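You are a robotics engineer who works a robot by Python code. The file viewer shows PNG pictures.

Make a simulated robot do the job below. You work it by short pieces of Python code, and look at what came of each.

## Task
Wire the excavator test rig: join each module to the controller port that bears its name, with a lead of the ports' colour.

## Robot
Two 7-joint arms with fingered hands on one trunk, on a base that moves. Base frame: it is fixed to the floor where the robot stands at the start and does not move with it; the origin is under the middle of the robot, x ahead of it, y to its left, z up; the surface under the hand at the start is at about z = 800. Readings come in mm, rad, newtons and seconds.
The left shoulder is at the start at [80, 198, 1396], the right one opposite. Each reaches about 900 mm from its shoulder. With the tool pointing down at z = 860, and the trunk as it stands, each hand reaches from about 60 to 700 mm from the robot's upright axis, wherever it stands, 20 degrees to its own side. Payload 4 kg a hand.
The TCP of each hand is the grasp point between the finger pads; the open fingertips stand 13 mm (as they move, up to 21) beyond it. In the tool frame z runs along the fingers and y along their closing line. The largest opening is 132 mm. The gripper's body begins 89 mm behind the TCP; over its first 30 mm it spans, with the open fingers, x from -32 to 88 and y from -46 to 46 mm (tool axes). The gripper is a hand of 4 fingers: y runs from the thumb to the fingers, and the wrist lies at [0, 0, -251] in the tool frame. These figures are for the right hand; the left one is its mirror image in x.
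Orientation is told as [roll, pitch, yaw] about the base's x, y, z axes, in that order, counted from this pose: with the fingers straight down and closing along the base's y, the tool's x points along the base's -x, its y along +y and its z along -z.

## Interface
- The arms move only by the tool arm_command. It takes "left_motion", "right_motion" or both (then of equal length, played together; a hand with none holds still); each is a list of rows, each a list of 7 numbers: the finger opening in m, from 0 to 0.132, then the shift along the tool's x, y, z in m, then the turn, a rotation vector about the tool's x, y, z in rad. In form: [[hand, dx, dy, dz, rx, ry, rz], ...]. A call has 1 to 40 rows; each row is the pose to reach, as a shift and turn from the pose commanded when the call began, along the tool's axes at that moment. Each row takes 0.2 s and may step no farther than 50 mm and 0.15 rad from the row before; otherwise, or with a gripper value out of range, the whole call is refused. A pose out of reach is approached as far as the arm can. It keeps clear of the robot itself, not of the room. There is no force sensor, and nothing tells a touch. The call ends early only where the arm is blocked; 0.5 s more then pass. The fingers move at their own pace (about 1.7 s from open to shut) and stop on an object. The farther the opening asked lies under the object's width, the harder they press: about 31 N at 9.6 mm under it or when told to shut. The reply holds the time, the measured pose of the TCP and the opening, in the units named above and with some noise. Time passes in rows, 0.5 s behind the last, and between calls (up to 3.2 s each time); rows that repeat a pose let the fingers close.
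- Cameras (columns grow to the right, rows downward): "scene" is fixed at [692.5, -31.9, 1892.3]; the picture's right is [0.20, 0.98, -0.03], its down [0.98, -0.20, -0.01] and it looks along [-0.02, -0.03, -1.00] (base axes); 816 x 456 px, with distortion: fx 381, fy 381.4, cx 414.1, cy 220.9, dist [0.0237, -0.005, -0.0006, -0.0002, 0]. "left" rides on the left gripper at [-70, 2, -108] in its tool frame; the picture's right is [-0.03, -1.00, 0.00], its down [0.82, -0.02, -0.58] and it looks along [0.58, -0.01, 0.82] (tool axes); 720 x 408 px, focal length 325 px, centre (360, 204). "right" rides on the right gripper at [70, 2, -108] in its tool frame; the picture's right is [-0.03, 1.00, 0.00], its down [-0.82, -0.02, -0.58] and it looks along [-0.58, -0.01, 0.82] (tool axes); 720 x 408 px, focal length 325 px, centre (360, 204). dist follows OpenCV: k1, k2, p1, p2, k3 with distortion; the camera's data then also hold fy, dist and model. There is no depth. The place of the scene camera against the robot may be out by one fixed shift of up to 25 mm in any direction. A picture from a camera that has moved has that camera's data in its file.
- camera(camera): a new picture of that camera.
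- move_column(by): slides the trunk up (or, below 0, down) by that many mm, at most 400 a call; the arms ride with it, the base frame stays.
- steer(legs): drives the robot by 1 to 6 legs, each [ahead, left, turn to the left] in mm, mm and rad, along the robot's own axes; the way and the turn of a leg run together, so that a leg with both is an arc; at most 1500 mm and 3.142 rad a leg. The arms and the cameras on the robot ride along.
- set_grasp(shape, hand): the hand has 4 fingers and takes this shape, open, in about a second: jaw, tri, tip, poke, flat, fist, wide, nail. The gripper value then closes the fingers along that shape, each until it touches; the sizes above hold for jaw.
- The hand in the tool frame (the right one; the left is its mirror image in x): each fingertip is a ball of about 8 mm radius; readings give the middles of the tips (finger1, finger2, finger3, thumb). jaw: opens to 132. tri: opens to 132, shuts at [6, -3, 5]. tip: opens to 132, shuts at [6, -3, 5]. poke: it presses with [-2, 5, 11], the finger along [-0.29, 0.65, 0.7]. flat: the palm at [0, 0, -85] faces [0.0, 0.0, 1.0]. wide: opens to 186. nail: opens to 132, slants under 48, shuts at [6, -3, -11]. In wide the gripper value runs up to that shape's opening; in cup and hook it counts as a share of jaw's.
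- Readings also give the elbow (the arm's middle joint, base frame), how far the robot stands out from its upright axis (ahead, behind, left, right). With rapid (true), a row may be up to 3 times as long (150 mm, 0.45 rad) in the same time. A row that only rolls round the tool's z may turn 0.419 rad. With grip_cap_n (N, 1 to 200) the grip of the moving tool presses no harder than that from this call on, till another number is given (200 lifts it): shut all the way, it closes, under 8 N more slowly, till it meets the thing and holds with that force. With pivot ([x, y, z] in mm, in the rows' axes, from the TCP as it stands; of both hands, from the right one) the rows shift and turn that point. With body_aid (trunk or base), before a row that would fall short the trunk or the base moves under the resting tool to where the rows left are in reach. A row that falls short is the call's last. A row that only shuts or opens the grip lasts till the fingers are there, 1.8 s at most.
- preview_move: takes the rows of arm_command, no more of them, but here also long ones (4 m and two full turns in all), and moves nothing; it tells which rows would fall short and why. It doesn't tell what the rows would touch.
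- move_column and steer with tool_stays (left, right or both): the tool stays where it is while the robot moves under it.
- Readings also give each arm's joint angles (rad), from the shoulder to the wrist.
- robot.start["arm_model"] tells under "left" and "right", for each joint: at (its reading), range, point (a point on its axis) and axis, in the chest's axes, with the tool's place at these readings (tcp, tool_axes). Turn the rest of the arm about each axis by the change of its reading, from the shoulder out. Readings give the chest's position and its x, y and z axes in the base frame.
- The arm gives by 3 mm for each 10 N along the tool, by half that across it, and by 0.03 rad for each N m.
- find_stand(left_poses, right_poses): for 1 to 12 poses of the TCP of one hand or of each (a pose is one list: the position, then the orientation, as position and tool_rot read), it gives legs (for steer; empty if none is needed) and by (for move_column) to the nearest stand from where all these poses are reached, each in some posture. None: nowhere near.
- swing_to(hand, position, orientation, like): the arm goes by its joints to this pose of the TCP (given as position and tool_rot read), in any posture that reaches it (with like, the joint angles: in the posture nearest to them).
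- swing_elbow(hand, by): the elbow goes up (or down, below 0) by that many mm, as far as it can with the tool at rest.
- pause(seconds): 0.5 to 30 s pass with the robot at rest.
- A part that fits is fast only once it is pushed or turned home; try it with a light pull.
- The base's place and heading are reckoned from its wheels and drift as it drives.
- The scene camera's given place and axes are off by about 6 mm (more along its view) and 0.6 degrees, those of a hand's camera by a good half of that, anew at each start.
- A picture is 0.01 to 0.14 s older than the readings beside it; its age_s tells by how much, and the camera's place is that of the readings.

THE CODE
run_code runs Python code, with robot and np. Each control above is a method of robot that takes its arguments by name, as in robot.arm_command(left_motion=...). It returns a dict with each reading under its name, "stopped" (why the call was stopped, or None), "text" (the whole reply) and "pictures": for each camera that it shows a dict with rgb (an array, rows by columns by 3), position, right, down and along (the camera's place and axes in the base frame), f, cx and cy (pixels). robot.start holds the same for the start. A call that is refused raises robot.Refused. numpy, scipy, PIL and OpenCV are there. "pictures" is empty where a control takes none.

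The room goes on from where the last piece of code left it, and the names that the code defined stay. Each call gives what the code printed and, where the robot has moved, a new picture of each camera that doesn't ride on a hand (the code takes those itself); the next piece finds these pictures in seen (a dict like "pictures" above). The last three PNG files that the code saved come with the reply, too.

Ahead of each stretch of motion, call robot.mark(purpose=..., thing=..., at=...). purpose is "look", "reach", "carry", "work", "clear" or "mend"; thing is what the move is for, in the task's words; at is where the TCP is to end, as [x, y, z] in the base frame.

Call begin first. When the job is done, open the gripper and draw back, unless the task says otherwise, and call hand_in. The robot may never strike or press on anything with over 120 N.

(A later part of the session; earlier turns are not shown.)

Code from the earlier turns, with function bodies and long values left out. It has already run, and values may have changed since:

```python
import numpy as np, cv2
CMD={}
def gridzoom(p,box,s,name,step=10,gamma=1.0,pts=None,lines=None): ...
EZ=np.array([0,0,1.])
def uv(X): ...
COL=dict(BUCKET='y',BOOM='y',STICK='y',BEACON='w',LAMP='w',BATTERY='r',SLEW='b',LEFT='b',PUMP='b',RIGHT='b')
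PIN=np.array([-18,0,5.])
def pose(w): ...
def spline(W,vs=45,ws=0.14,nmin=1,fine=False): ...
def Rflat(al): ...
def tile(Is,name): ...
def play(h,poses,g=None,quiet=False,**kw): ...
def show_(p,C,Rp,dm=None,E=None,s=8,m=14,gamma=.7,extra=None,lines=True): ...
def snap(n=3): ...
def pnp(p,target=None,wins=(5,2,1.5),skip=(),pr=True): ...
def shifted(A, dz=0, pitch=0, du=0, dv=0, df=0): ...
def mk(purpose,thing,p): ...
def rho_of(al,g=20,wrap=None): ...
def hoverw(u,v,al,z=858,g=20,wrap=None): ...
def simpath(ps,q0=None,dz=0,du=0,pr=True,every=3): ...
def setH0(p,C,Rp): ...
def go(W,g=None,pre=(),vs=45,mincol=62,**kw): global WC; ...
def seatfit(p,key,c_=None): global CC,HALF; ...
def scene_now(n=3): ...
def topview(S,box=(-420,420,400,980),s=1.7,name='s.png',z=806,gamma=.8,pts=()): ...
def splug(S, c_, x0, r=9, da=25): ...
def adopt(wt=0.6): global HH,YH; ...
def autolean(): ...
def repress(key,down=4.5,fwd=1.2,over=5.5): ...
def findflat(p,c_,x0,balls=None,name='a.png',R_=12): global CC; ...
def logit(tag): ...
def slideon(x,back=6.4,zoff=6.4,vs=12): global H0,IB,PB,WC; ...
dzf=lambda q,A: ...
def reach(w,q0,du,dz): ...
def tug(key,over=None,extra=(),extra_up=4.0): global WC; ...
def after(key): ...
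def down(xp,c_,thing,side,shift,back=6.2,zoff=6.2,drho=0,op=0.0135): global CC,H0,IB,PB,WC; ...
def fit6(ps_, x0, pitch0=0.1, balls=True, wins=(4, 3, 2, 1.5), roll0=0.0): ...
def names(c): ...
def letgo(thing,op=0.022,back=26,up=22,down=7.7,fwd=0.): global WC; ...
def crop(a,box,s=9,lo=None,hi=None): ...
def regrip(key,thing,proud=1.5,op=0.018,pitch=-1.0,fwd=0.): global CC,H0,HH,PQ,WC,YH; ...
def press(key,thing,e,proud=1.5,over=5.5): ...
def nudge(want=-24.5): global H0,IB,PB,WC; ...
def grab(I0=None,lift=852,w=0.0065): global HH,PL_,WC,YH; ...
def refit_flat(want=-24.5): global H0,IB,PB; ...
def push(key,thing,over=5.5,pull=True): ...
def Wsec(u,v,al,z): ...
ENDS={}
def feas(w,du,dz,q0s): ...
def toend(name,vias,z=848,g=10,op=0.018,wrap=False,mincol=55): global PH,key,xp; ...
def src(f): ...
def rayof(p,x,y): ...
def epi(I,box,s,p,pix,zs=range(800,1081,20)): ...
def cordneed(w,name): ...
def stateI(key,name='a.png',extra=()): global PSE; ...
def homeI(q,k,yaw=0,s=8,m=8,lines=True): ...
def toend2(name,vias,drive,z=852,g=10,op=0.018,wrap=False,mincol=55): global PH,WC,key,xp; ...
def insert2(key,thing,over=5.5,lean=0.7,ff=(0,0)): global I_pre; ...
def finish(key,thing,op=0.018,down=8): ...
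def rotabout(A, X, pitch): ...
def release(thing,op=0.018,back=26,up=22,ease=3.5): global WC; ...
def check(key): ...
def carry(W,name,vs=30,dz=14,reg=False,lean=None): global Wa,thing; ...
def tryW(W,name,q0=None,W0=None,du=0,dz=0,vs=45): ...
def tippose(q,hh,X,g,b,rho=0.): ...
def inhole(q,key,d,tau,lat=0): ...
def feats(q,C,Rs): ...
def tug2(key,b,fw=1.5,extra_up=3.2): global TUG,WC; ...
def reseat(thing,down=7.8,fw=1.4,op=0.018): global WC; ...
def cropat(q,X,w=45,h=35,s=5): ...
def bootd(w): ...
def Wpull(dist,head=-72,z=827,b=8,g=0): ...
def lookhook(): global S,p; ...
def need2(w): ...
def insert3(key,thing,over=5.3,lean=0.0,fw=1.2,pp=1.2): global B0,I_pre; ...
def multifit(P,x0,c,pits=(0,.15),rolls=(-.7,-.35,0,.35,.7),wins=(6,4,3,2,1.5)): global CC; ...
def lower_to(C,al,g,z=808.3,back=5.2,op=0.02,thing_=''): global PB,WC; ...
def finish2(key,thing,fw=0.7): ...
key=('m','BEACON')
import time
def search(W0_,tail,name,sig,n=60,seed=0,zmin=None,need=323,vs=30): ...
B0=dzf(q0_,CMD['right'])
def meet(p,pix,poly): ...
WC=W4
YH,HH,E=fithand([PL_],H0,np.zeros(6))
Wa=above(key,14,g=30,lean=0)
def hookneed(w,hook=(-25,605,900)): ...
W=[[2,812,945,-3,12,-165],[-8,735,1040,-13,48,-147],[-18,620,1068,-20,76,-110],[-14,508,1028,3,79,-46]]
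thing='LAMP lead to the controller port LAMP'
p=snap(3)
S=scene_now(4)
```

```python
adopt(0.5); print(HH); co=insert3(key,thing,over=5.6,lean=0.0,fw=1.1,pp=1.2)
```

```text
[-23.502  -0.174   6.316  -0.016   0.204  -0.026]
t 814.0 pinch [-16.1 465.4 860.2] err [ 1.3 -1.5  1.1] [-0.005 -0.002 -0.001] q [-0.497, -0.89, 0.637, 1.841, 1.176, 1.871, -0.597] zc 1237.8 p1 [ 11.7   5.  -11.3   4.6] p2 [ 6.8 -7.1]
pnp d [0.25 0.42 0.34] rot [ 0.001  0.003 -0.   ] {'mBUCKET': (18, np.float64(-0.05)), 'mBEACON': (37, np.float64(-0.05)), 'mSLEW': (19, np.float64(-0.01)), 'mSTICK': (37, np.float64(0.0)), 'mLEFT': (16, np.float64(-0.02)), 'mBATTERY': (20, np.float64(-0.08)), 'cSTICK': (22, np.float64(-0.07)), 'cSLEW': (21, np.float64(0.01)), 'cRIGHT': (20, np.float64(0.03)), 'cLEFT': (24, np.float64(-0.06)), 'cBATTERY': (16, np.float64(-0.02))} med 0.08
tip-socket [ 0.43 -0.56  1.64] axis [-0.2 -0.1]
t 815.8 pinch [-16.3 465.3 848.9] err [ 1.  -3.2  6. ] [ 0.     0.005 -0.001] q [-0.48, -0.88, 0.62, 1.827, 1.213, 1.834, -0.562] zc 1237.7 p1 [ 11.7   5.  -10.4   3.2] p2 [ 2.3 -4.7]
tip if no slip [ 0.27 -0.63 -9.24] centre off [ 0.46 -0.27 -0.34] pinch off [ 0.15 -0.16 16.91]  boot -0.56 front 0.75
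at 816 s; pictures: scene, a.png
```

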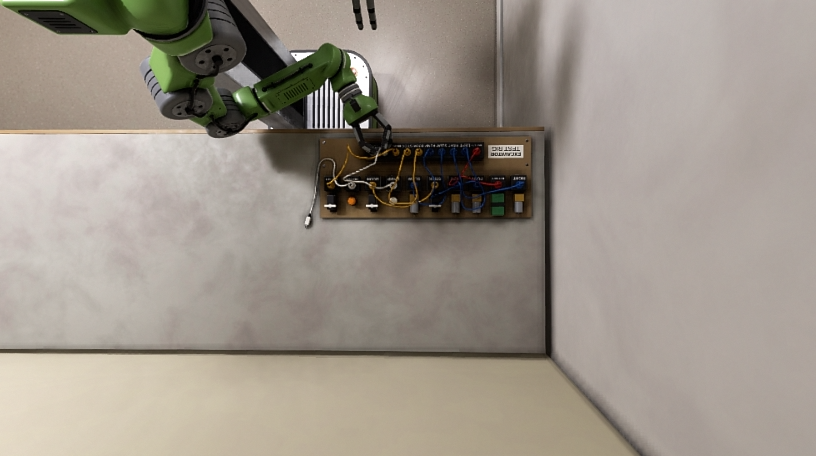

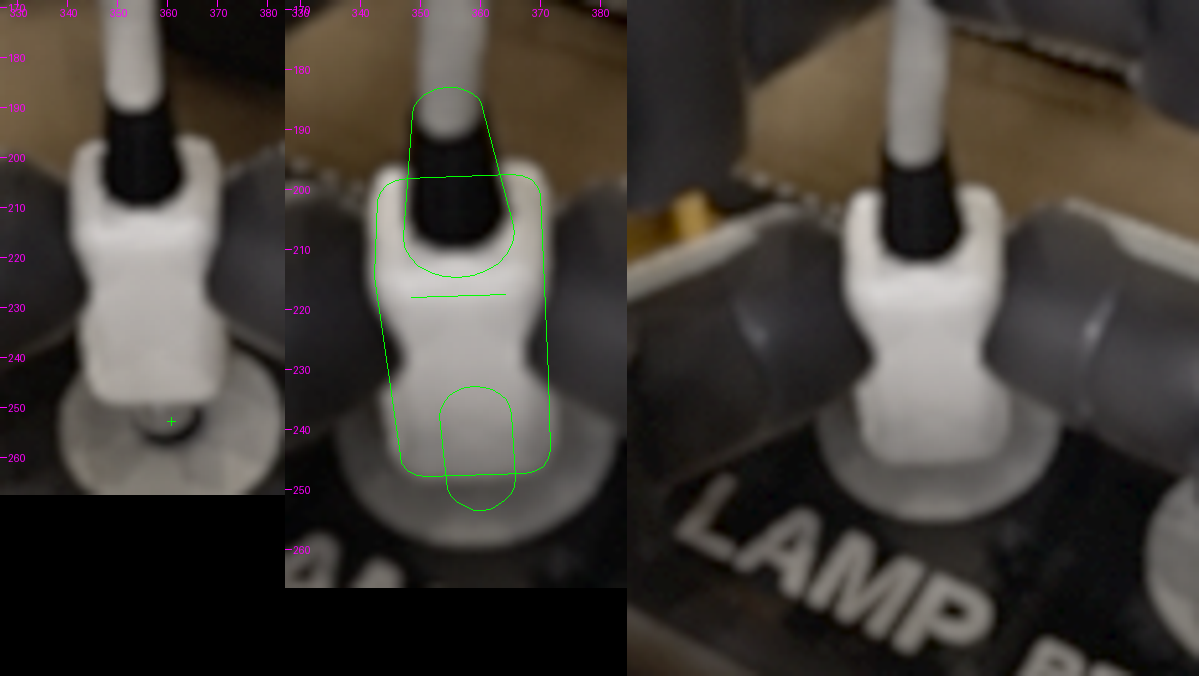

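```python
APR=CMD['right']; g1,rise=tug2(key,B0,fw=1.1,extra_up=2.0); print(B0,g1,rise); print(seatfit(snap(5),key)[3:])
```

```text
t 816.9 pinch [-15.6 465.5 848.9] err [ 2.3 -1.9 -1.3] [-0.002 -0.004 -0.003] q [-0.489, -0.89, 0.627, 1.84, 1.211, 1.852, -0.578] zc 1236.6 p1 [ 11.7   5.  -10.4   5.2] p2 [ 3.6 -4.8]
push gave 5.4, pull gives -0.7, hand rose 1.3
1.4279508583932738 -0.748124005213981 1.251875994786019
(np.float64(0.0468408030921059), np.float64(1.249999999999985))
at 817 s; pictures: scene, a.png
```

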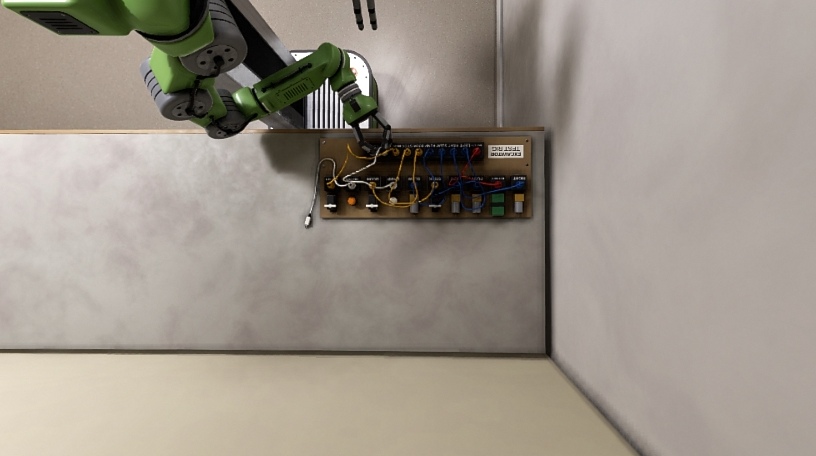

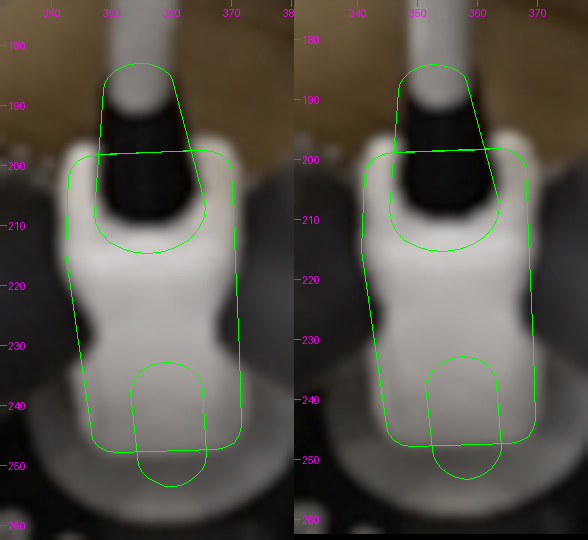

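```python
A=CMD['right']; play('right',[shifted(A,-2.5,df=.2),shifted(A,-5.5,df=.7),shifted(A,-7.6,df=1.1)],0.002,grip_cap_n=200,quiet=True)
release(thing,op=0.018,back=26,up=22,ease=3.5); S=check(key)
```

```text
t 819.4 pinch [-29.  443.7 869.6] err [ 1.5 -2.3  1.5] [ 0.002  0.    -0.   ] q [-0.63, -0.934, 0.688, 1.885, 1.119, 2.065, -0.712] zc 1236.4 p1 [ 16.8   5.3 -16.8   5.5] p2 [ 16.6 -16.5]
free plug: boot -0.44 front 1.15
at 819 s; pictures: scene, a.png, s.png
```

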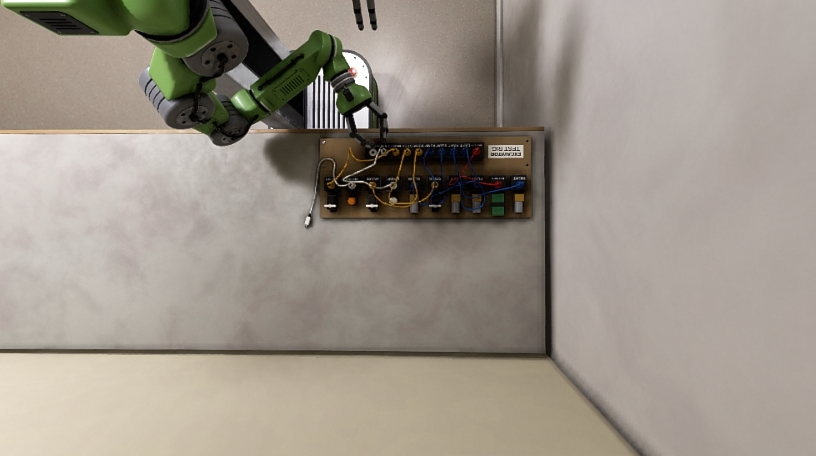

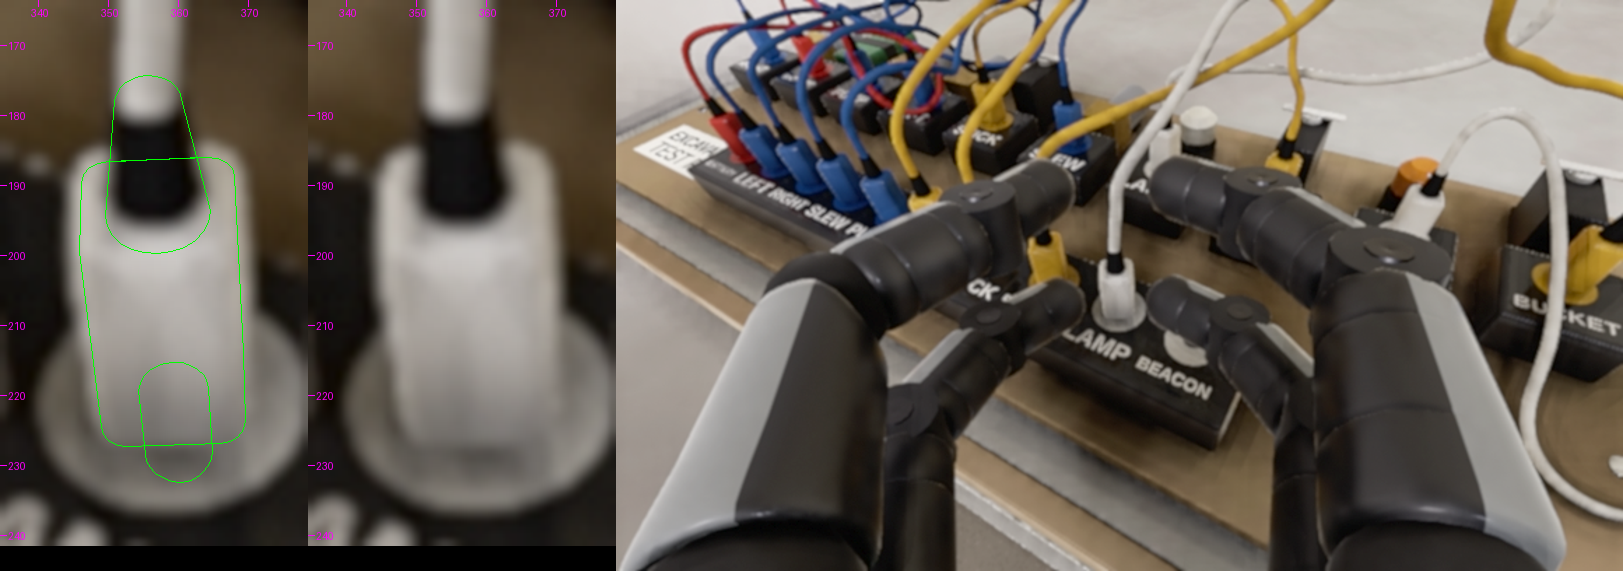

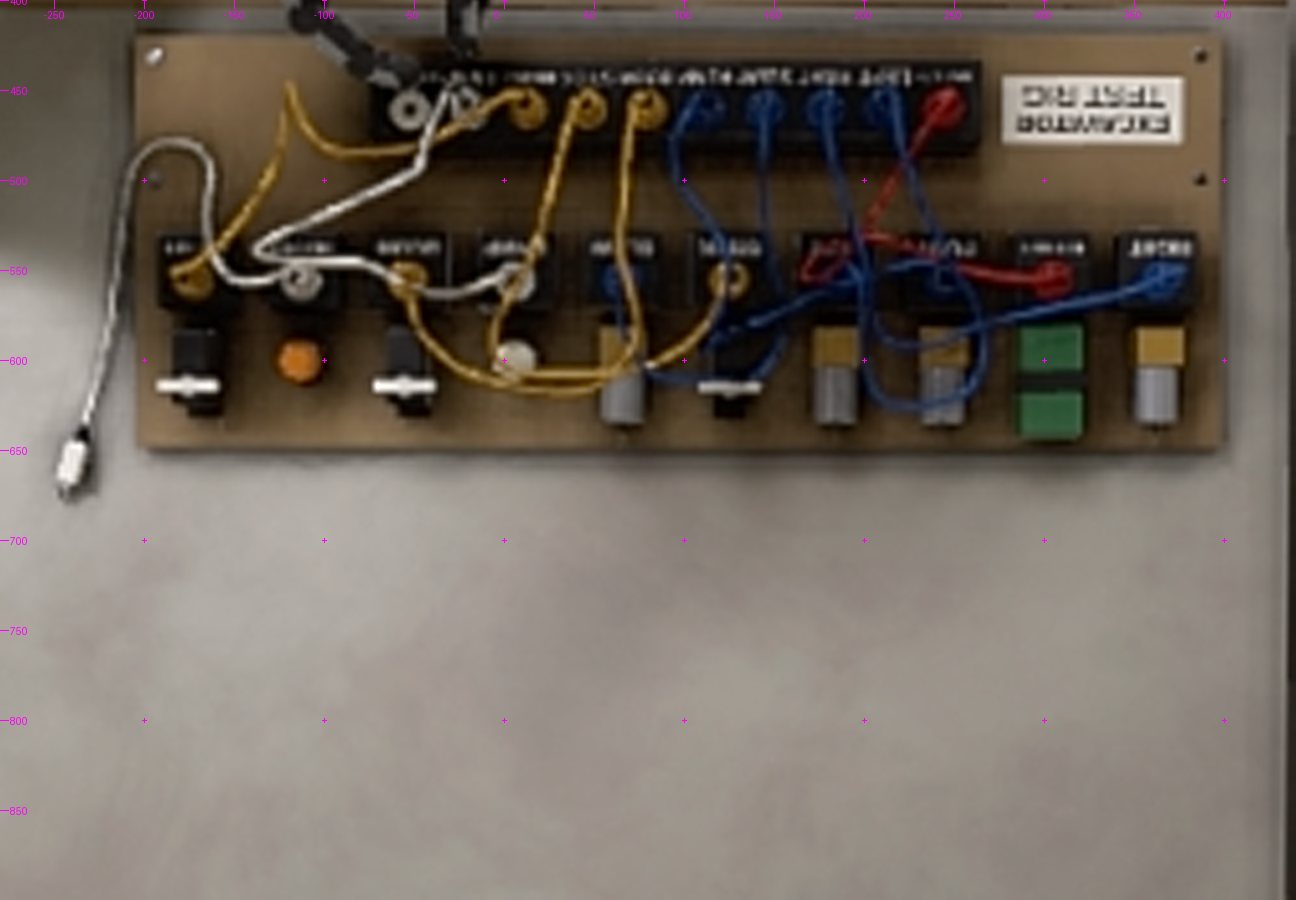

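```python
ENDS['BEACON']=splug(S,COL['BEACON'],np.array([-238,656,-22.]),8,15); print(ENDS['BEACON'],WC)
PA=snap(6); PAq=pnp(PA,key,pr=False); SCP=np.array(S['position'])
tile([gridzoom(PA,(0,0,720,408),2.4,None,step=40,gamma=.7)],'a.png'); topview(S,(-280,60,400,700),5,'s.png')
for gh in (0,-20):
  for g2 in (-15,-30):
   for f2 in (.4,.55):
    Wh=hoverw(*ENDS['BEACON'],z=850,g=gh,wrap=False)
    vias=[[-32,432,950,24,78,0],[-50,465,1035,5,76,.1],[-130,590,1035,g2,52,f2],[-222,645,935,(gh+g2)/2,16,.85]]
    path=[list(v_[:5])+[Wh[5]*v_[5]] for v_ in vias]+[Wh]; Wd=Wh.copy(); Wd[2]=808
    print(gh,g2,f2,Wh.round(),tryW(path+[Wd],'BEACON')[:5])
```

```text
[-240.  656.  -22.] [-30.435 445.989 868.099  30.355  75.756  -1.477]
0 -15 0.4 [-237.  650.  850.    0.    0. -202.] (np.int64(0), 24, 963, 32, array([ 1.37, -0.6 ,  1.09,  1.52,  2.  ,  2.7 ,  1.  ]))
0 -15 0.55 [-237.  650.  850.    0.    0. -202.] (np.int64(0), 23, 963, 32, array([ 1.37, -0.6 ,  1.09,  1.52,  2.  ,  2.69,  1.  ]))
0 -30 0.4 [-237.  650.  850.    0.    0. -202.] (np.int64(11), 0, 966, 32, array([ 1.37, -0.6 ,  1.09,  1.51,  2.  ,  2.69,  1.  ]))
0 -30 0.55 [-237.  650.  850.    0.    0. -202.] (np.int64(13), 0, 966, 32, array([ 1.37, -0.6 ,  1.09,  1.51,  2.  ,  2.69,  1.  ]))
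-20 -15 0.4 [-237.  650.  850.  -20.    0. -182.] (np.int64(0), 24, 965, 31, array([ 1.37, -0.59,  1.09,  1.52,  1.99,  2.7 ,  1.  ]))
-20 -15 0.55 [-237.  650.  850.  -20.    0. -182.] (np.int64(0), 23, 957, 31, array([ 1.37, -0.59,  1.09,  1.52,  1.99,  2.7 ,  1.  ]))
-20 -30 0.4 [-237.  650.  850.  -20.    0. -182.] (np.int64(10), 0, 966, 31, array([ 1.37, -0.6 ,  1.09,  1.52,  2.  ,  2.7 ,  1.  ]))
-20 -30 0.55 [-237.  650.  850.  -20.    0. -182.] (np.int64(12), 0, 966, 31, array([ 1.37, -0.6 ,  1.09,  1.52,  2.  ,  2.7 ,  1.  ]))
at 819 s; pictures: a.png, s.png
```

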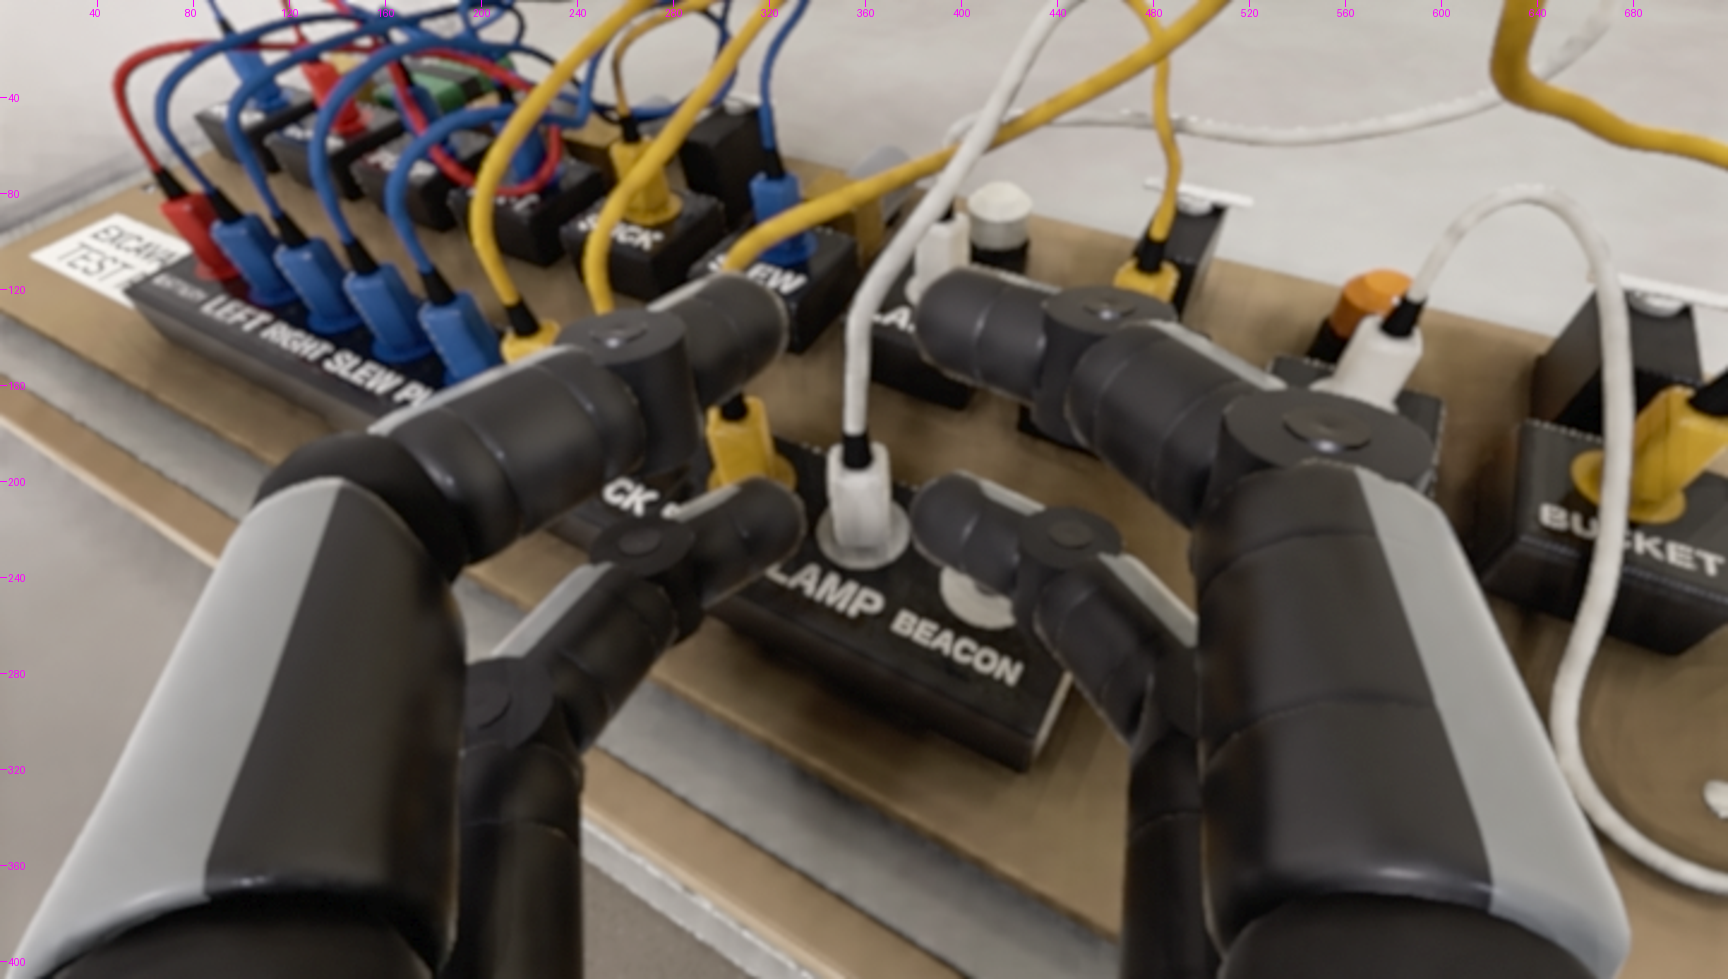

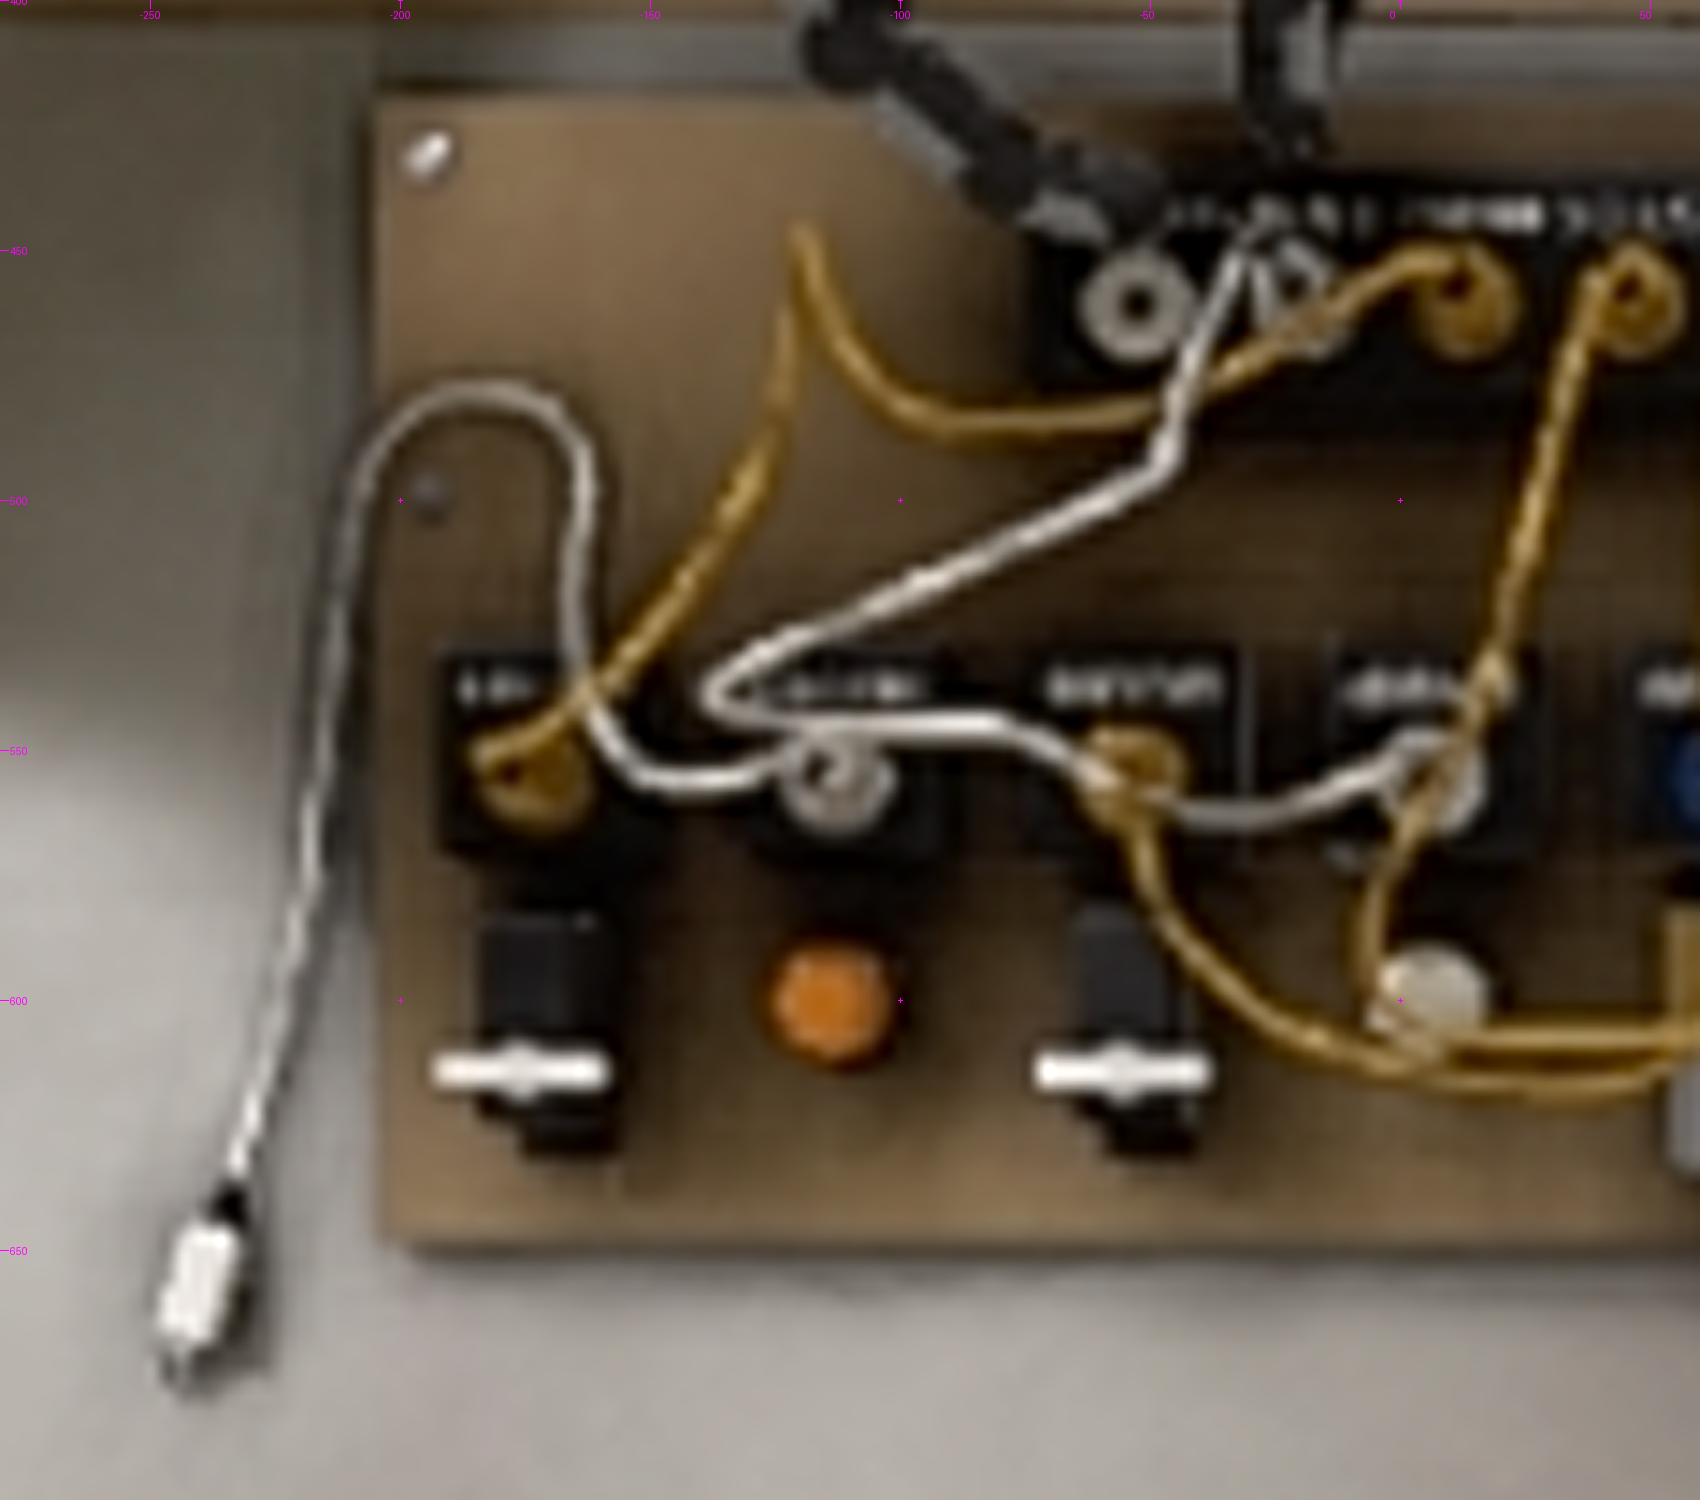

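```python
print('LAMP'); meet(PAq,[(358,130),(385,85),(410,50),(440,5)],[(-28,446),(-38,465),(-47,493),(-70,505)])
print('LAMP far'); meet(PAq,[(480,52),(560,55),(620,42),(660,15)],[(0,552),(-30,565),(-55,558),(-80,545),(-120,545),(-137,538)])
print('BUCKET'); meet(PAq,[(350,82),(420,53),(500,3)],[(5,452),(-20,465),(-45,478),(-70,484),(-95,483)]); meet(PAq,[(630,5),(632,35),(665,55),(715,62)],[(-119,447),(-124,485),(-140,515),(-165,542),(-183,551)])
Wa0=np.array([-49,464,873,30,89,0.]); tail=[[Wa0[0]+2,Wa0[1]+3,955,30,88,0],[Wa0[0],Wa0[1],905,30,89,0],Wa0]
W1=np.array([-32,432,985,22,77,0.]); ps1=spline([WC,W1]); q1=simpath(ps1,pr=False)[0]
for du in (0,-60,-100,-140,-180):
    W1s=W1+[du,0,0,0,0,0]; Wh=hoverw(*ENDS['BEACON'],z=850,g=-10,wrap=False); Wd=Wh.copy(); Wd[2]=808; r_=Wh[5]
    for g2 in (-5,-18):
        path=[[(W1s[0]-237)/2+25,560,1035,g2,58,r_*.35],[-228,640,935,-10,18,r_*.82],Wh,Wd]
        r=tryW(path,'BEACON',q0=q1,W0=W1s,du=du)
        Wc=[[-240,635,900,-10,8,r_+8],[-215,585,1010,g2,42,r_*.72],[-130,505,1035,g2+8,76,r_*.4],[-55,468,1000,20,87,-15]]
        r2=tryW(Wc+tail,'BEACON',q0=r[4],W0=Wd,du=du,vs=30); print(du,g2,r[:5],'|',r2)
```

```text
LAMP
(358, 130) [-19. 467. 895.] miss 0.2 s 2
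(385, 85) [-24. 482. 908.] miss 0.1 s 16
(410, 50) [-28. 496. 917.] miss 0.2 s 32
(440, 5) [-32. 514. 928.] miss 0.2 s 51
LAMP far
(480, 52) [-41. 568. 888.] miss 0.2 s 55
(560, 55) [-81. 557. 899.] miss 0.3 s 104
(620, 42) [-101.  558.  908.] miss 0.1 s 128
(660, 15) [-109.  555.  921.] miss 0.1 s 140
BUCKET
(350, 82) [ -6. 483. 905.] miss 0.2 s 24
(420, 53) [-31. 498. 915.] miss 0.2 s 56
(500, 3) [-55. 507. 934.] miss 0.3 s 87
(630, 5) [-89. 477. 946.] miss 3.2 s 0
(632, 35) [-93. 476. 940.] miss 0.7 s 0
(665, 55) [-112.  524.  919.] miss 0.2 s 62
(715, 62) [-133.  547.  910.] miss 0.1 s 96
0 -5 (np.int64(0), 35, 952, 29, array([ 1.37, -0.59,  1.09,  1.52,  1.99,  2.7 ,  1.  ])) | (np.int64(4), 0, 974, 34, array([-0.67, -1.01,  0.72,  1.71,  0.89,  2.11, -0.57]), 277)
0 -18 (np.int64(0), 11, 966, 29, array([ 1.37, -0.59,  1.09,  1.52,  1.99,  2.7 ,  1.  ])) | (np.int64(10), 0, 975, 33, array([-0.67, -1.01,  0.72,  1.71,  0.89,  2.11, -0.57]), 277)
-60 -5 (np.int64(0), 38, 959, 29, array([ 1.19, -0.53,  1.07,  1.46,  2.  ,  2.7 ,  1.18])) | (np.int64(0), 0, 975, 34, array([-0.48, -1.  ,  1.01,  1.41,  1.  ,  1.83, -0.43]), 277)
-60 -18 (np.int64(0), 18, 967, 29, array([ 1.19, -0.53,  1.07,  1.46,  2.  ,  2.7 ,  1.18])) | (np.int64(6), 0, 975, 33, array([-0.48, -1.  ,  1.01,  1.41,  1.  ,  1.83, -0.43]), 277)
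-100 -5 (np.int64(0), 39, 963, 29, array([ 1.08, -0.46,  1.05,  1.41,  2.  ,  2.69,  1.29])) | (np.int64(0), 0, 975, 34, array([-0.4 , -0.98,  1.22,  1.13,  1.03,  1.73, -0.34]), 277)
-100 -18 (np.int64(0), 24, 967, 29, array([ 1.08, -0.46,  1.05,  1.41,  2.  ,  2.69,  1.29])) | (np.int64(0), 0, 975, 33, array([-0.4 , -0.98,  1.22,  1.14,  1.03,  1.73, -0.34]), 277)
-140 -5 (np.int64(0), 44, 963, 29, array([ 0.99, -0.36,  1.01,  1.36,  2.  ,  2.69,  1.4 ])) | (np.int64(0), 0, 975, 34, array([-0.34, -0.91,  1.39,  0.85,  1.05,  1.65, -0.26]), 277)
-140 -18 (np.int64(0), 34, 968, 29, array([ 0.99, -0.36,  1.01,  1.36,  2.  ,  2.69,  1.4 ])) | (np.int64(0), 10, 976, 33, array([-0.34, -0.9 ,  1.37,  0.87,  1.05,  1.65, -0.27]), 277)
-180 -5 (np.int64(0), 54, 962, 29, array([ 0.9 , -0.25,  0.95,  1.31,  2.01,  2.68,  1.49])) | (np.int64(0), 13, 976, 34, array([-0.3 , -0.74,  1.39,  0.69,  1.06,  1.6 , -0.24]), 277)
-180 -18 (np.int64(0), 47, 967, 29, array([ 0.9 , -0.25,  0.95,  1.31,  2.01,  2.68,  1.49])) | (np.int64(1), 29, 976, 33, array([-0.3 , -0.74,  1.39,  0.69,  1.06,  1.6 , -0.24]), 277)
at 819 s; pictures: none, as the robot has not moved
```

```python
du=0; Wh=hoverw(*ENDS['BEACON'],z=850,g=0,wrap=False); Wd=Wh.copy(); Wd[2]=808; r_=Wh[5]
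path=[[-32,432,950,24,78,0],[-30,480,1035,8,74,r_*.1],[-70,620,1040,0,48,r_*.42],[-170,680,975,0,18,r_*.78],[-232,655,905,0,4,r_*.96],Wh,Wd]
ps=spline([WC]+[np.array(w,float) for w in path],vs=45,ws=.146); qp=simpath(ps,every=2)[0]
Wc=[[-238,650,900,0,5,r_+6],[-190,660,1010,-5,30,r_*.82],[-90,600,1050,-12,62,r_*.55],[-45,505,1020,5,82,-45]]
ps=spline([Wd]+[np.array(w,float) for w in Wc+tail],vs=30,ws=.146); simpath(ps,q0=qp,every=2)
```

```text
0 [-0.65 -0.94  0.74  1.89  1.04  2.16 -0.83] dq 0.12 col 120 elb [-395.  410.  966.] wr [-150.  225.  968.] 
2 [-0.63 -0.91  0.98  1.88  0.73  2.45 -1.25] dq 0.19 col 119 elb [-357.  379.  968.] wr [-117.  206. 1050.] 
4 [-0.47 -0.81  1.08  1.88  0.65  2.51 -1.29] dq 0.08 col 105 elb [-327.  349.  969.] wr [ -81.  226. 1106.] 
6 [-0.3  -0.74  1.07  1.93  0.75  2.47 -1.11] dq 0.11 col 87 elb [-312.  337.  965.] wr [ -65.  261. 1131.] 
8 [-0.12 -0.67  1.03  2.01  0.91  2.43 -0.93] dq 0.10 col 68 elb [-301.  331.  960.] wr [ -63.  305. 1152.] 
10 [ 0.09 -0.6   1.    2.07  1.06  2.44 -0.81] dq 0.10 col 56 elb [-284.  330.  958.] wr [ -68.  350. 1174.] 
12 [ 0.29 -0.53  1.01  2.08  1.16  2.52 -0.74] dq 0.10 col 57 elb [-265.  337.  959.] wr [ -77.  395. 1195.] 
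14 [ 0.47 -0.48  1.06  2.05  1.21  2.68 -0.69] dq 0.09 col 64 elb [-251.  350.  966.] wr [ -89.  433. 1214.] 
16 [ 0.64 -0.49  1.14  1.99  1.22  2.84 -0.63] dq 0.08 col 69 elb [-248.  360.  976.] wr [-104.  468. 1225.] 
18 [ 0.8  -0.58  1.29  1.86  1.4   2.84 -0.38] dq 0.12 col 68 elb [-258.  362.  992.] wr [-123.  503. 1229.] 
20 [ 0.95 -0.64  1.4   1.74  1.55  2.84 -0.15] dq 0.11 col 73 elb [-265.  363. 1005.] wr [-143.  537. 1227.] 
22 [ 1.08 -0.7   1.5   1.61  1.66  2.84  0.08] dq 0.11 col 81 elb [-271.  363. 1017.] wr [-163.  567. 1220.] 
24 [ 1.18 -0.75  1.59  1.48  1.75  2.84  0.3 ] dq 0.11 col 88 elb [-276.  362. 1029.] wr [-183.  591. 1210.] 
26 [ 1.28 -0.82  1.64  1.42  1.8   2.84  0.51] dq 0.10 col 96 elb [-282.  352. 1033.] wr [-208.  604. 1194.] 
28 [ 1.35 -0.85  1.62  1.35  1.84  2.84  0.72] dq 0.11 col 105 elb [-285.  347. 1031.] wr [-227.  618. 1163.] 
30 [ 1.37 -0.65  1.22  1.46  1.94  2.76  0.94] dq 0.27 col 112 elb [-285.  349.  981.] wr [-231.  633. 1084.] 
31 [ 1.37 -0.6   1.09  1.52  2.    2.69  1.  ] dq 0.13 col 114 elb [-286.  347.  967.] wr [-231.  633. 1064.] 
0 [ 1.37 -0.64  1.18  1.49  1.95  2.75  0.95] dq 0.09 col 112 elb [-285.  348.  977.] wr [-231.  632. 1080.] 
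2 [ 1.37 -0.8   1.47  1.44  1.85  2.84  0.79] dq 0.14 col 108 elb [-286.  343. 1011.] wr [-233.  617. 1138.] 
4 [ 1.32 -0.93  1.62  1.55  1.83  2.81  0.7 ] dq 0.09 col 99 elb [-289.  331. 1030.] wr [-226.  584. 1191.] 
6 [ 1.17 -0.94  1.57  1.75  1.81  2.69  0.68] dq 0.09 col 79 elb [-292.  323. 1024.] wr [-200.  541. 1220.] 
8 [ 0.96 -0.93  1.48  1.89  1.75  2.52  0.69] dq 0.11 col 55 elb [-298.  317. 1011.] wr [-170.  503. 1221.] 
10 [ 0.69 -0.96  1.43  1.93  1.58  2.38  0.72] dq 0.14 col 25 elb [-311.  311. 1007.] wr [-133.  460. 1208.] 
12 [ 0.41 -1.02  1.47  1.85  1.34  2.34  0.69] dq 0.13 col 1 elb [-323.  315. 1013.] wr [ -94.  417. 1191.] 
14 [ 0.22 -1.08  1.55  1.71  1.14  2.35  0.58] dq 0.09 col 19 elb [-327.  321. 1024.] wr [ -64.  381. 1170.] 
16 [ 0.08 -1.13  1.6   1.61  1.01  2.36  0.43] dq 0.08 col 38 elb [-333.  326. 1031.] wr [ -50.  351. 1149.] 
18 [-0.04 -1.13  1.56  1.59  0.9   2.39  0.22] dq 0.10 col 57 elb [-338.  332. 1028.] wr [ -48.  321. 1128.] 
20 [-0.16 -1.13  1.51  1.59  0.82  2.39  0.01] dq 0.10 col 73 elb [-345.  338. 1022.] wr [ -53.  294. 1107.] 
22 [-0.26 -1.13  1.44  1.61  0.77  2.38 -0.19] dq 0.10 col 83 elb [-354.  347. 1016.] wr [ -64.  271. 1086.] 
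24 [-0.36 -1.13  1.35  1.66  0.75  2.35 -0.4 ] dq 0.10 col 94 elb [-365.  358. 1009.] wr [ -82.  254. 1066.] 
26 [-0.44 -1.13  1.21  1.78  0.78  2.28 -0.57] dq 0.08 col 102 elb [-383.  373. 1000.] wr [-108.  246. 1050.] 
28 [-0.52 -1.13  1.04  1.9   0.85  2.18 -0.72] dq 0.08 col 110 elb [-403.  394.  995.] wr [-137.  244. 1033.] 
30 [-0.61 -1.13  0.87  1.98  0.9   2.08 -0.8 ] dq 0.09 col 117 elb [-421.  421.  993.] wr [-168.  247. 1003.] 
32 [-0.67 -1.07  0.78  1.83  0.87  2.11 -0.69] dq 0.08 col 121 elb [-416.  429.  985.] wr [-177.  243.  938.] 
34 [-0.67 -1.    0.71  1.72  0.89  2.11 -0.58] dq 0.04 col 121 elb [-411.  425.  975.] wr [-177.  242.  895.]
at 819 s; pictures: none, as the robot has not moved
```

```python
def search2(W0_,tail,name,sig,lo,hi,q0,Wst,n=400,seed=0,need=315,vs=30,du=0,tmax=40,want=70):
    r_=np.random.default_rng(seed); W0_=np.array(W0_,float); cur=W0_.copy(); t0=time.time(); sig=np.array(sig,float)
    def cost(W):
        r=tryW(list(W)+tail,name,q0=q0,W0=Wst,du=du,vs=vs); nd=max(cordneed(w,name)[0] for w in W) if need else 0
        return 30*r[0]+max(want-r[1],0)+.5*max(nd-need,0)+.5*r[3]+.05*np.abs((W-W0_)/sig).sum(),r
    cb,rb=cost(cur); print('start',rb)
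    for i in range(n):
        W=np.clip(cur+r_.normal(size=cur.shape)*sig*(r_.random(cur.shape)<.4),lo,hi)
        c_,r=cost(W)
        if c_<cb: cb,rb,cur=c_,r,W
        if time.time()-t0>tmax: break
    print(i,round(cb,1),rb); print(cur.round()); return cur.round(),rb
Wc=np.array([[-238,660,880,0,10,-196],[-205,685,985,-8,48,-170],[-100,625,1045,-18,78,-125],[-42,510,1020,2,86,-55]],float)
lo=[[-245,645,870,-30,0,-210],[-240,600,960,-40,20,-210],[-170,540,1030,-40,50,-190],[-70,480,1010,-20,70,-100]]
hi=[[-225,680,900,30,25,-170],[-170,740,1050,30,75,-100],[-30,700,1090,30,90,-50],[-20,540,1050,30,90,-10]]
Wc1,rb=search2(Wc,tail,'BEACON',[12,12,10,5,5,8],lo,hi,qp,Wd)
```

```text
start (np.int64(0), 33, 947, 35, array([-0.67, -1.  ,  0.72,  1.71,  0.89,  2.11, -0.58]), 252)
97 22.0 (np.int64(0), 70, 919, 41, array([-0.67, -0.93,  0.58,  1.8 ,  0.88,  2.11, -0.61]), 283)
[[-239.  655.  888.    2.    0. -186.]
 [-182.  696.  995.  -10.   62. -189.]
 [-101.  646. 1042.  -30.   83. -143.]
 [ -44.  522. 1024.   -8.   90.  -27.]]
at 819 s; pictures: none, as the robot has not moved
```

```python
Wh=hoverw(-240,656,-17,z=850,g=0,wrap=False); Wd=Wh.copy(); Wd[2]=808; r_=Wh[5]; print(Wh)
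Wr=np.array([[-32,432,950,24,78,0],[-25,480,1035,6,76,r_*.1],[-65,625,1040,-4,52,r_*.42],[-175,685,970,-2,20,r_*.8]],float)
lo=[[-36,425,940,18,74,-5],[-50,455,1025,-15,60,-50],[-120,580,1030,-25,35,-130],[-215,650,950,-20,5,-190]]
hi=[[-26,436,960,30,82,0],[0,510,1050,20,88,0],[-20,680,1060,15,70,-50],[-130,720,1000,20,40,-120]]
Wr1,rb=search2(Wr,[Wh,Wd],'BEACON',[10,10,8,4,4,8],lo,hi,None,None,need=0,vs=45,want=68,tmax=35)
```

```text
[-237.953  649.306  850.       0.       0.    -197.   ]
start (np.int64(0), 60, 957, 32, array([ 1.38, -0.6 ,  1.1 ,  1.52,  2.  ,  2.69,  0.91]), 303)
72 16.3 (np.int64(0), 68, 958, 31, array([ 1.38, -0.61,  1.1 ,  1.51,  2.  ,  2.69,  0.91]), 295)
[[ -32.  436.  946.   27.   82.    0.]
 [ -28.  489. 1041.    6.   76.  -33.]
 [ -67.  650. 1051.  -14.   53.  -85.]
 [-183.  687.  972.   -2.   17. -163.]]
at 819 s; pictures: none, as the robot has not moved
```

```python
ENDS['BEACON']=np.array([-240,656,-17.])
thing='free end of the BEACON lead'; mk('reach',thing,pose(Wh)[0]); go(list(Wr1)+[Wh],0.016,mincol=55)
key=('c','BEACON'); PH=snap(6); xp=findflat(PH,COL['BEACON'],np.array([-240,656,-21.]),R_=8)
b=multifit(PH,xp,COL['BEACON'])
tile([gridzoom(PH,(100,0,620,400),2,None,step=40,gamma=.9),show_(PH,b[0][2],b[0][3],None,b[0][4],s=7,m=10),show_(PH,b[0][2],b[0][3],None,None,s=7,m=10,lines=False)],'a.png')
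```

```text
t 826.0 pinch [-234.5  648.4  852.1] err [ 3.7 -0.9  2.1] [ 0.004 -0.002  0.01 ] q [1.37, -0.689, 1.312, 1.44, 1.824, 2.88, 0.754] zc 1241.8 p1 [ 16.8   5.  -16.3   4.9] p2 [ 16.3 -16. ]
plug [-238.3  658.4  -16.5] edges [100, 27, 23, 0, 6] res 0.61 OK
-0.22 [-238.2  658.2  -16.4] [1.4 4.1] [-0.3  0.5] [-238.2  658.2  806.8] 100 in tool [-28.4  -0.4  50.4]
-0.21 [-238.2  658.2  -16.4] [1.5 4.1] [-0.3  0.5] [-238.2  658.2  806.8] 100 in tool [-28.4  -0.4  50.4]
-0.21 [-238.2  658.2  -16.4] [1.4 4.1] [-0.3  0.5] [-238.2  658.2  806.8] 100 in tool [-28.4  -0.4  50.4]
-0.21 [-238.2  658.2  -16.4] [1.4 4. ] [-0.2  0.5] [-238.2  658.2  806.8] 100 in tool [-28.4  -0.4  50.4]
at 826 s; pictures: scene, a.png
```

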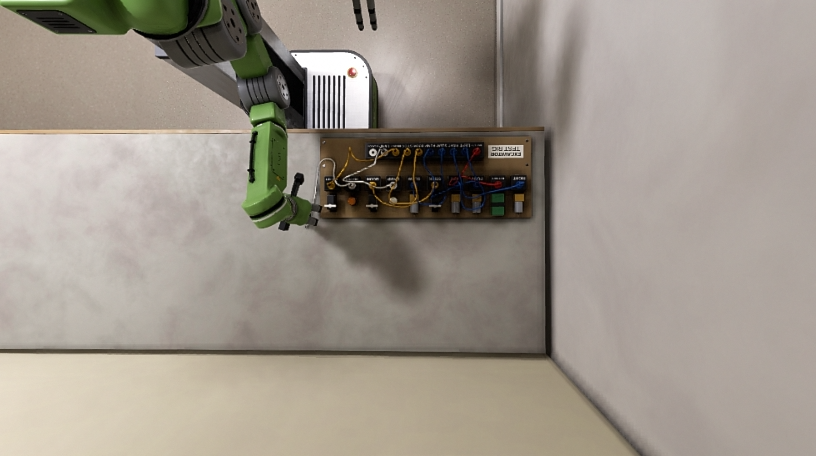

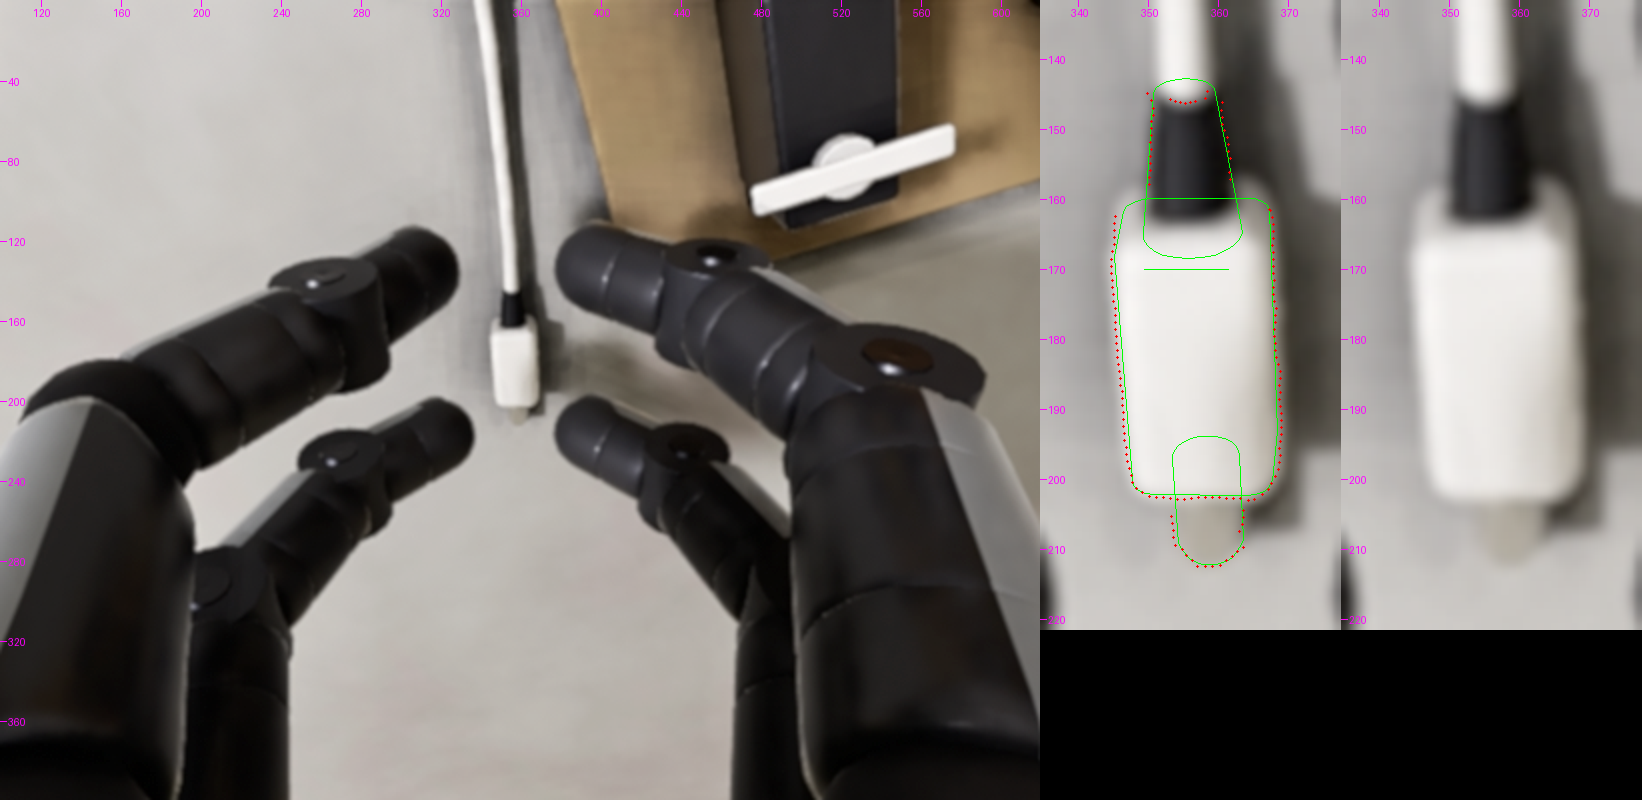

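```python
def onplane(p,x,y,z):
    o,d=rayof(p,x,y); return uv(o+d*(z-o[2])/d[2]).round(1)
for z in (801,807,812): print(z,[onplane(PH,x,y,z) for x,y in ((378,2),(390,55),(402,100),(520,120),(618,92))])
for z in (840,846,852): print('horn',z,[onplane(PH,x,y,z) for x,y in ((476,93),(478,107),(576,68))])
print('servo',[onplane(PH,x,y,810) for x,y in ((456,5),(470,95))])
C=b[0][2]; 
for al in (-16.4,-13):
    pn=uv(C-Rflat(-16.4)[:,0]*5.2); w=np.r_[pn[:2],808.3,0,0,rho_of(al,0,False)]; p_,R_=pose(w)
    print(al,[uv(p_+R_@np.array(t)).round(1) for t in ([18,16.3,5],[18,-16.3,5],[-18,16.3,5],[18,32,-15],[18,-32,-15],[18,45,-50],[18,-45,-50])])
```

```text
801 [array([-202.3,  581.7,  801. ]), array([-203.2,  603.1,  801. ]), array([-203.3,  624.7,  801. ]), array([-149.2,  654. ,  801. ]), array([-103.7,  654.7,  801. ])]
807 [array([-202.4,  581.3,  807. ]), array([-203.3,  601.9,  807. ]), array([-203.4,  622.7,  807. ]), array([-151.3,  650.8,  807. ]), array([-107.5,  651.6,  807. ])]
812 [array([-202.5,  580.9,  812. ]), array([-203.4,  600.9,  812. ]), array([-203.4,  621. ,  812. ]), array([-153. ,  648.2,  812. ]), array([-110.7,  649. ,  812. ])]
horn 840 [array([-177.5,  617.8,  840. ]), array([-177.5,  623.3,  840. ]), array([-143.3,  620.4,  840. ])]
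horn 846 [array([-178.9,  615.5,  846. ]), array([-178.9,  620.7,  846. ]), array([-146.4,  618. ,  846. ])]
horn 852 [array([-180.3,  613.2,  852. ]), array([-180.3,  618.1,  852. ]), array([-149.5,  615.5,  852. ])]
servo [array([-173.5,  592.1,  810. ]), array([-173.3,  629.5,  810. ])]
-16.4 [array([-210.9,  623.3,  808.3]), array([-242.2,  614.1,  808.3]), array([-221.1,  657.8,  808.3]), array([-195.9,  627.7,  828.3]), array([-257.3,  609.7,  828.3]), array([-183.4,  631.4,  863.3]), array([-269.7,  606. ,  863.3])]
-13 [array([-212.8,  621.8,  808.3]), array([-244.5,  614.5,  808.3]), array([-220.9,  656.9,  808.3]), array([-197.5,  625.3,  828.3]), array([-259.8,  611. ,  828.3]), array([-184.8,  628.3,  863.3]), array([-272.5,  608. ,  863.3])]
at 826 s; pictures: none, as the robot has not moved
```

```python
CC=COL['BEACON']; pn=uv(C-Rflat(-16.4)[:,0]*5.2); off=uv(PH['cmd'][0]-PH['tool'][0])*.6; rho=rho_of(-11.5,0,False)
W3=np.r_[pn[:2]+off[:2]+[-1.0,-0.3],815,0,0,rho]; W2=W3.copy(); W2[2]=832
mk('reach',thing,pose(W3)[0]-EZ*6.7); go([W2,W3],0.016,vs=14,mincol=55); PB=snap(6)
b2=multifit(PB,b[0][1][:3],COL['BEACON'],pits=(0,),rolls=(0,))
pT,RT=PB['tool']; print(uv(pT+RT@PIN), [uv(pT+RT@np.array(t)).round(1) for t in ([18,16.3,5],[18,32,-15],[18,45,-50])], [onplane(PB,x,y,810) for x,y in ((390,20),)])
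tile([gridzoom(PB,(180,0,620,320),2.4,None,step=40,gamma=.8),show_(PB,b2[0][2],b2[0][3],None,b2[0][4],s=7,m=10)],'a.png')
```

```text
t 826.9 pinch [-238.3  651.5  814.5] err [ 1.7 -2.  -0.6] [ 0.005 -0.003 -0.002] q [1.388, -0.585, 1.077, 1.536, 1.95, 2.744, 0.757] zc 1241.8 p1 [ 16.8   5.  -16.3   4.9] p2 [ 16.3 -16. ]
-0.21 [-238.8  655.3  -16. ] [3.9 0.7] [-0.2  1.1] [-238.8  655.3  806.9] 111 in tool [-21.8   0.3  12.5]
[-238.271  651.479  814.454] [array([-215.2,  619.4,  814.3]), array([-199.7,  622.5,  834.2]), array([-186.7,  625. ,  869.1])] [array([-212.1,  584. ,  810. ])]
at 827 s; pictures: scene, a.png
```

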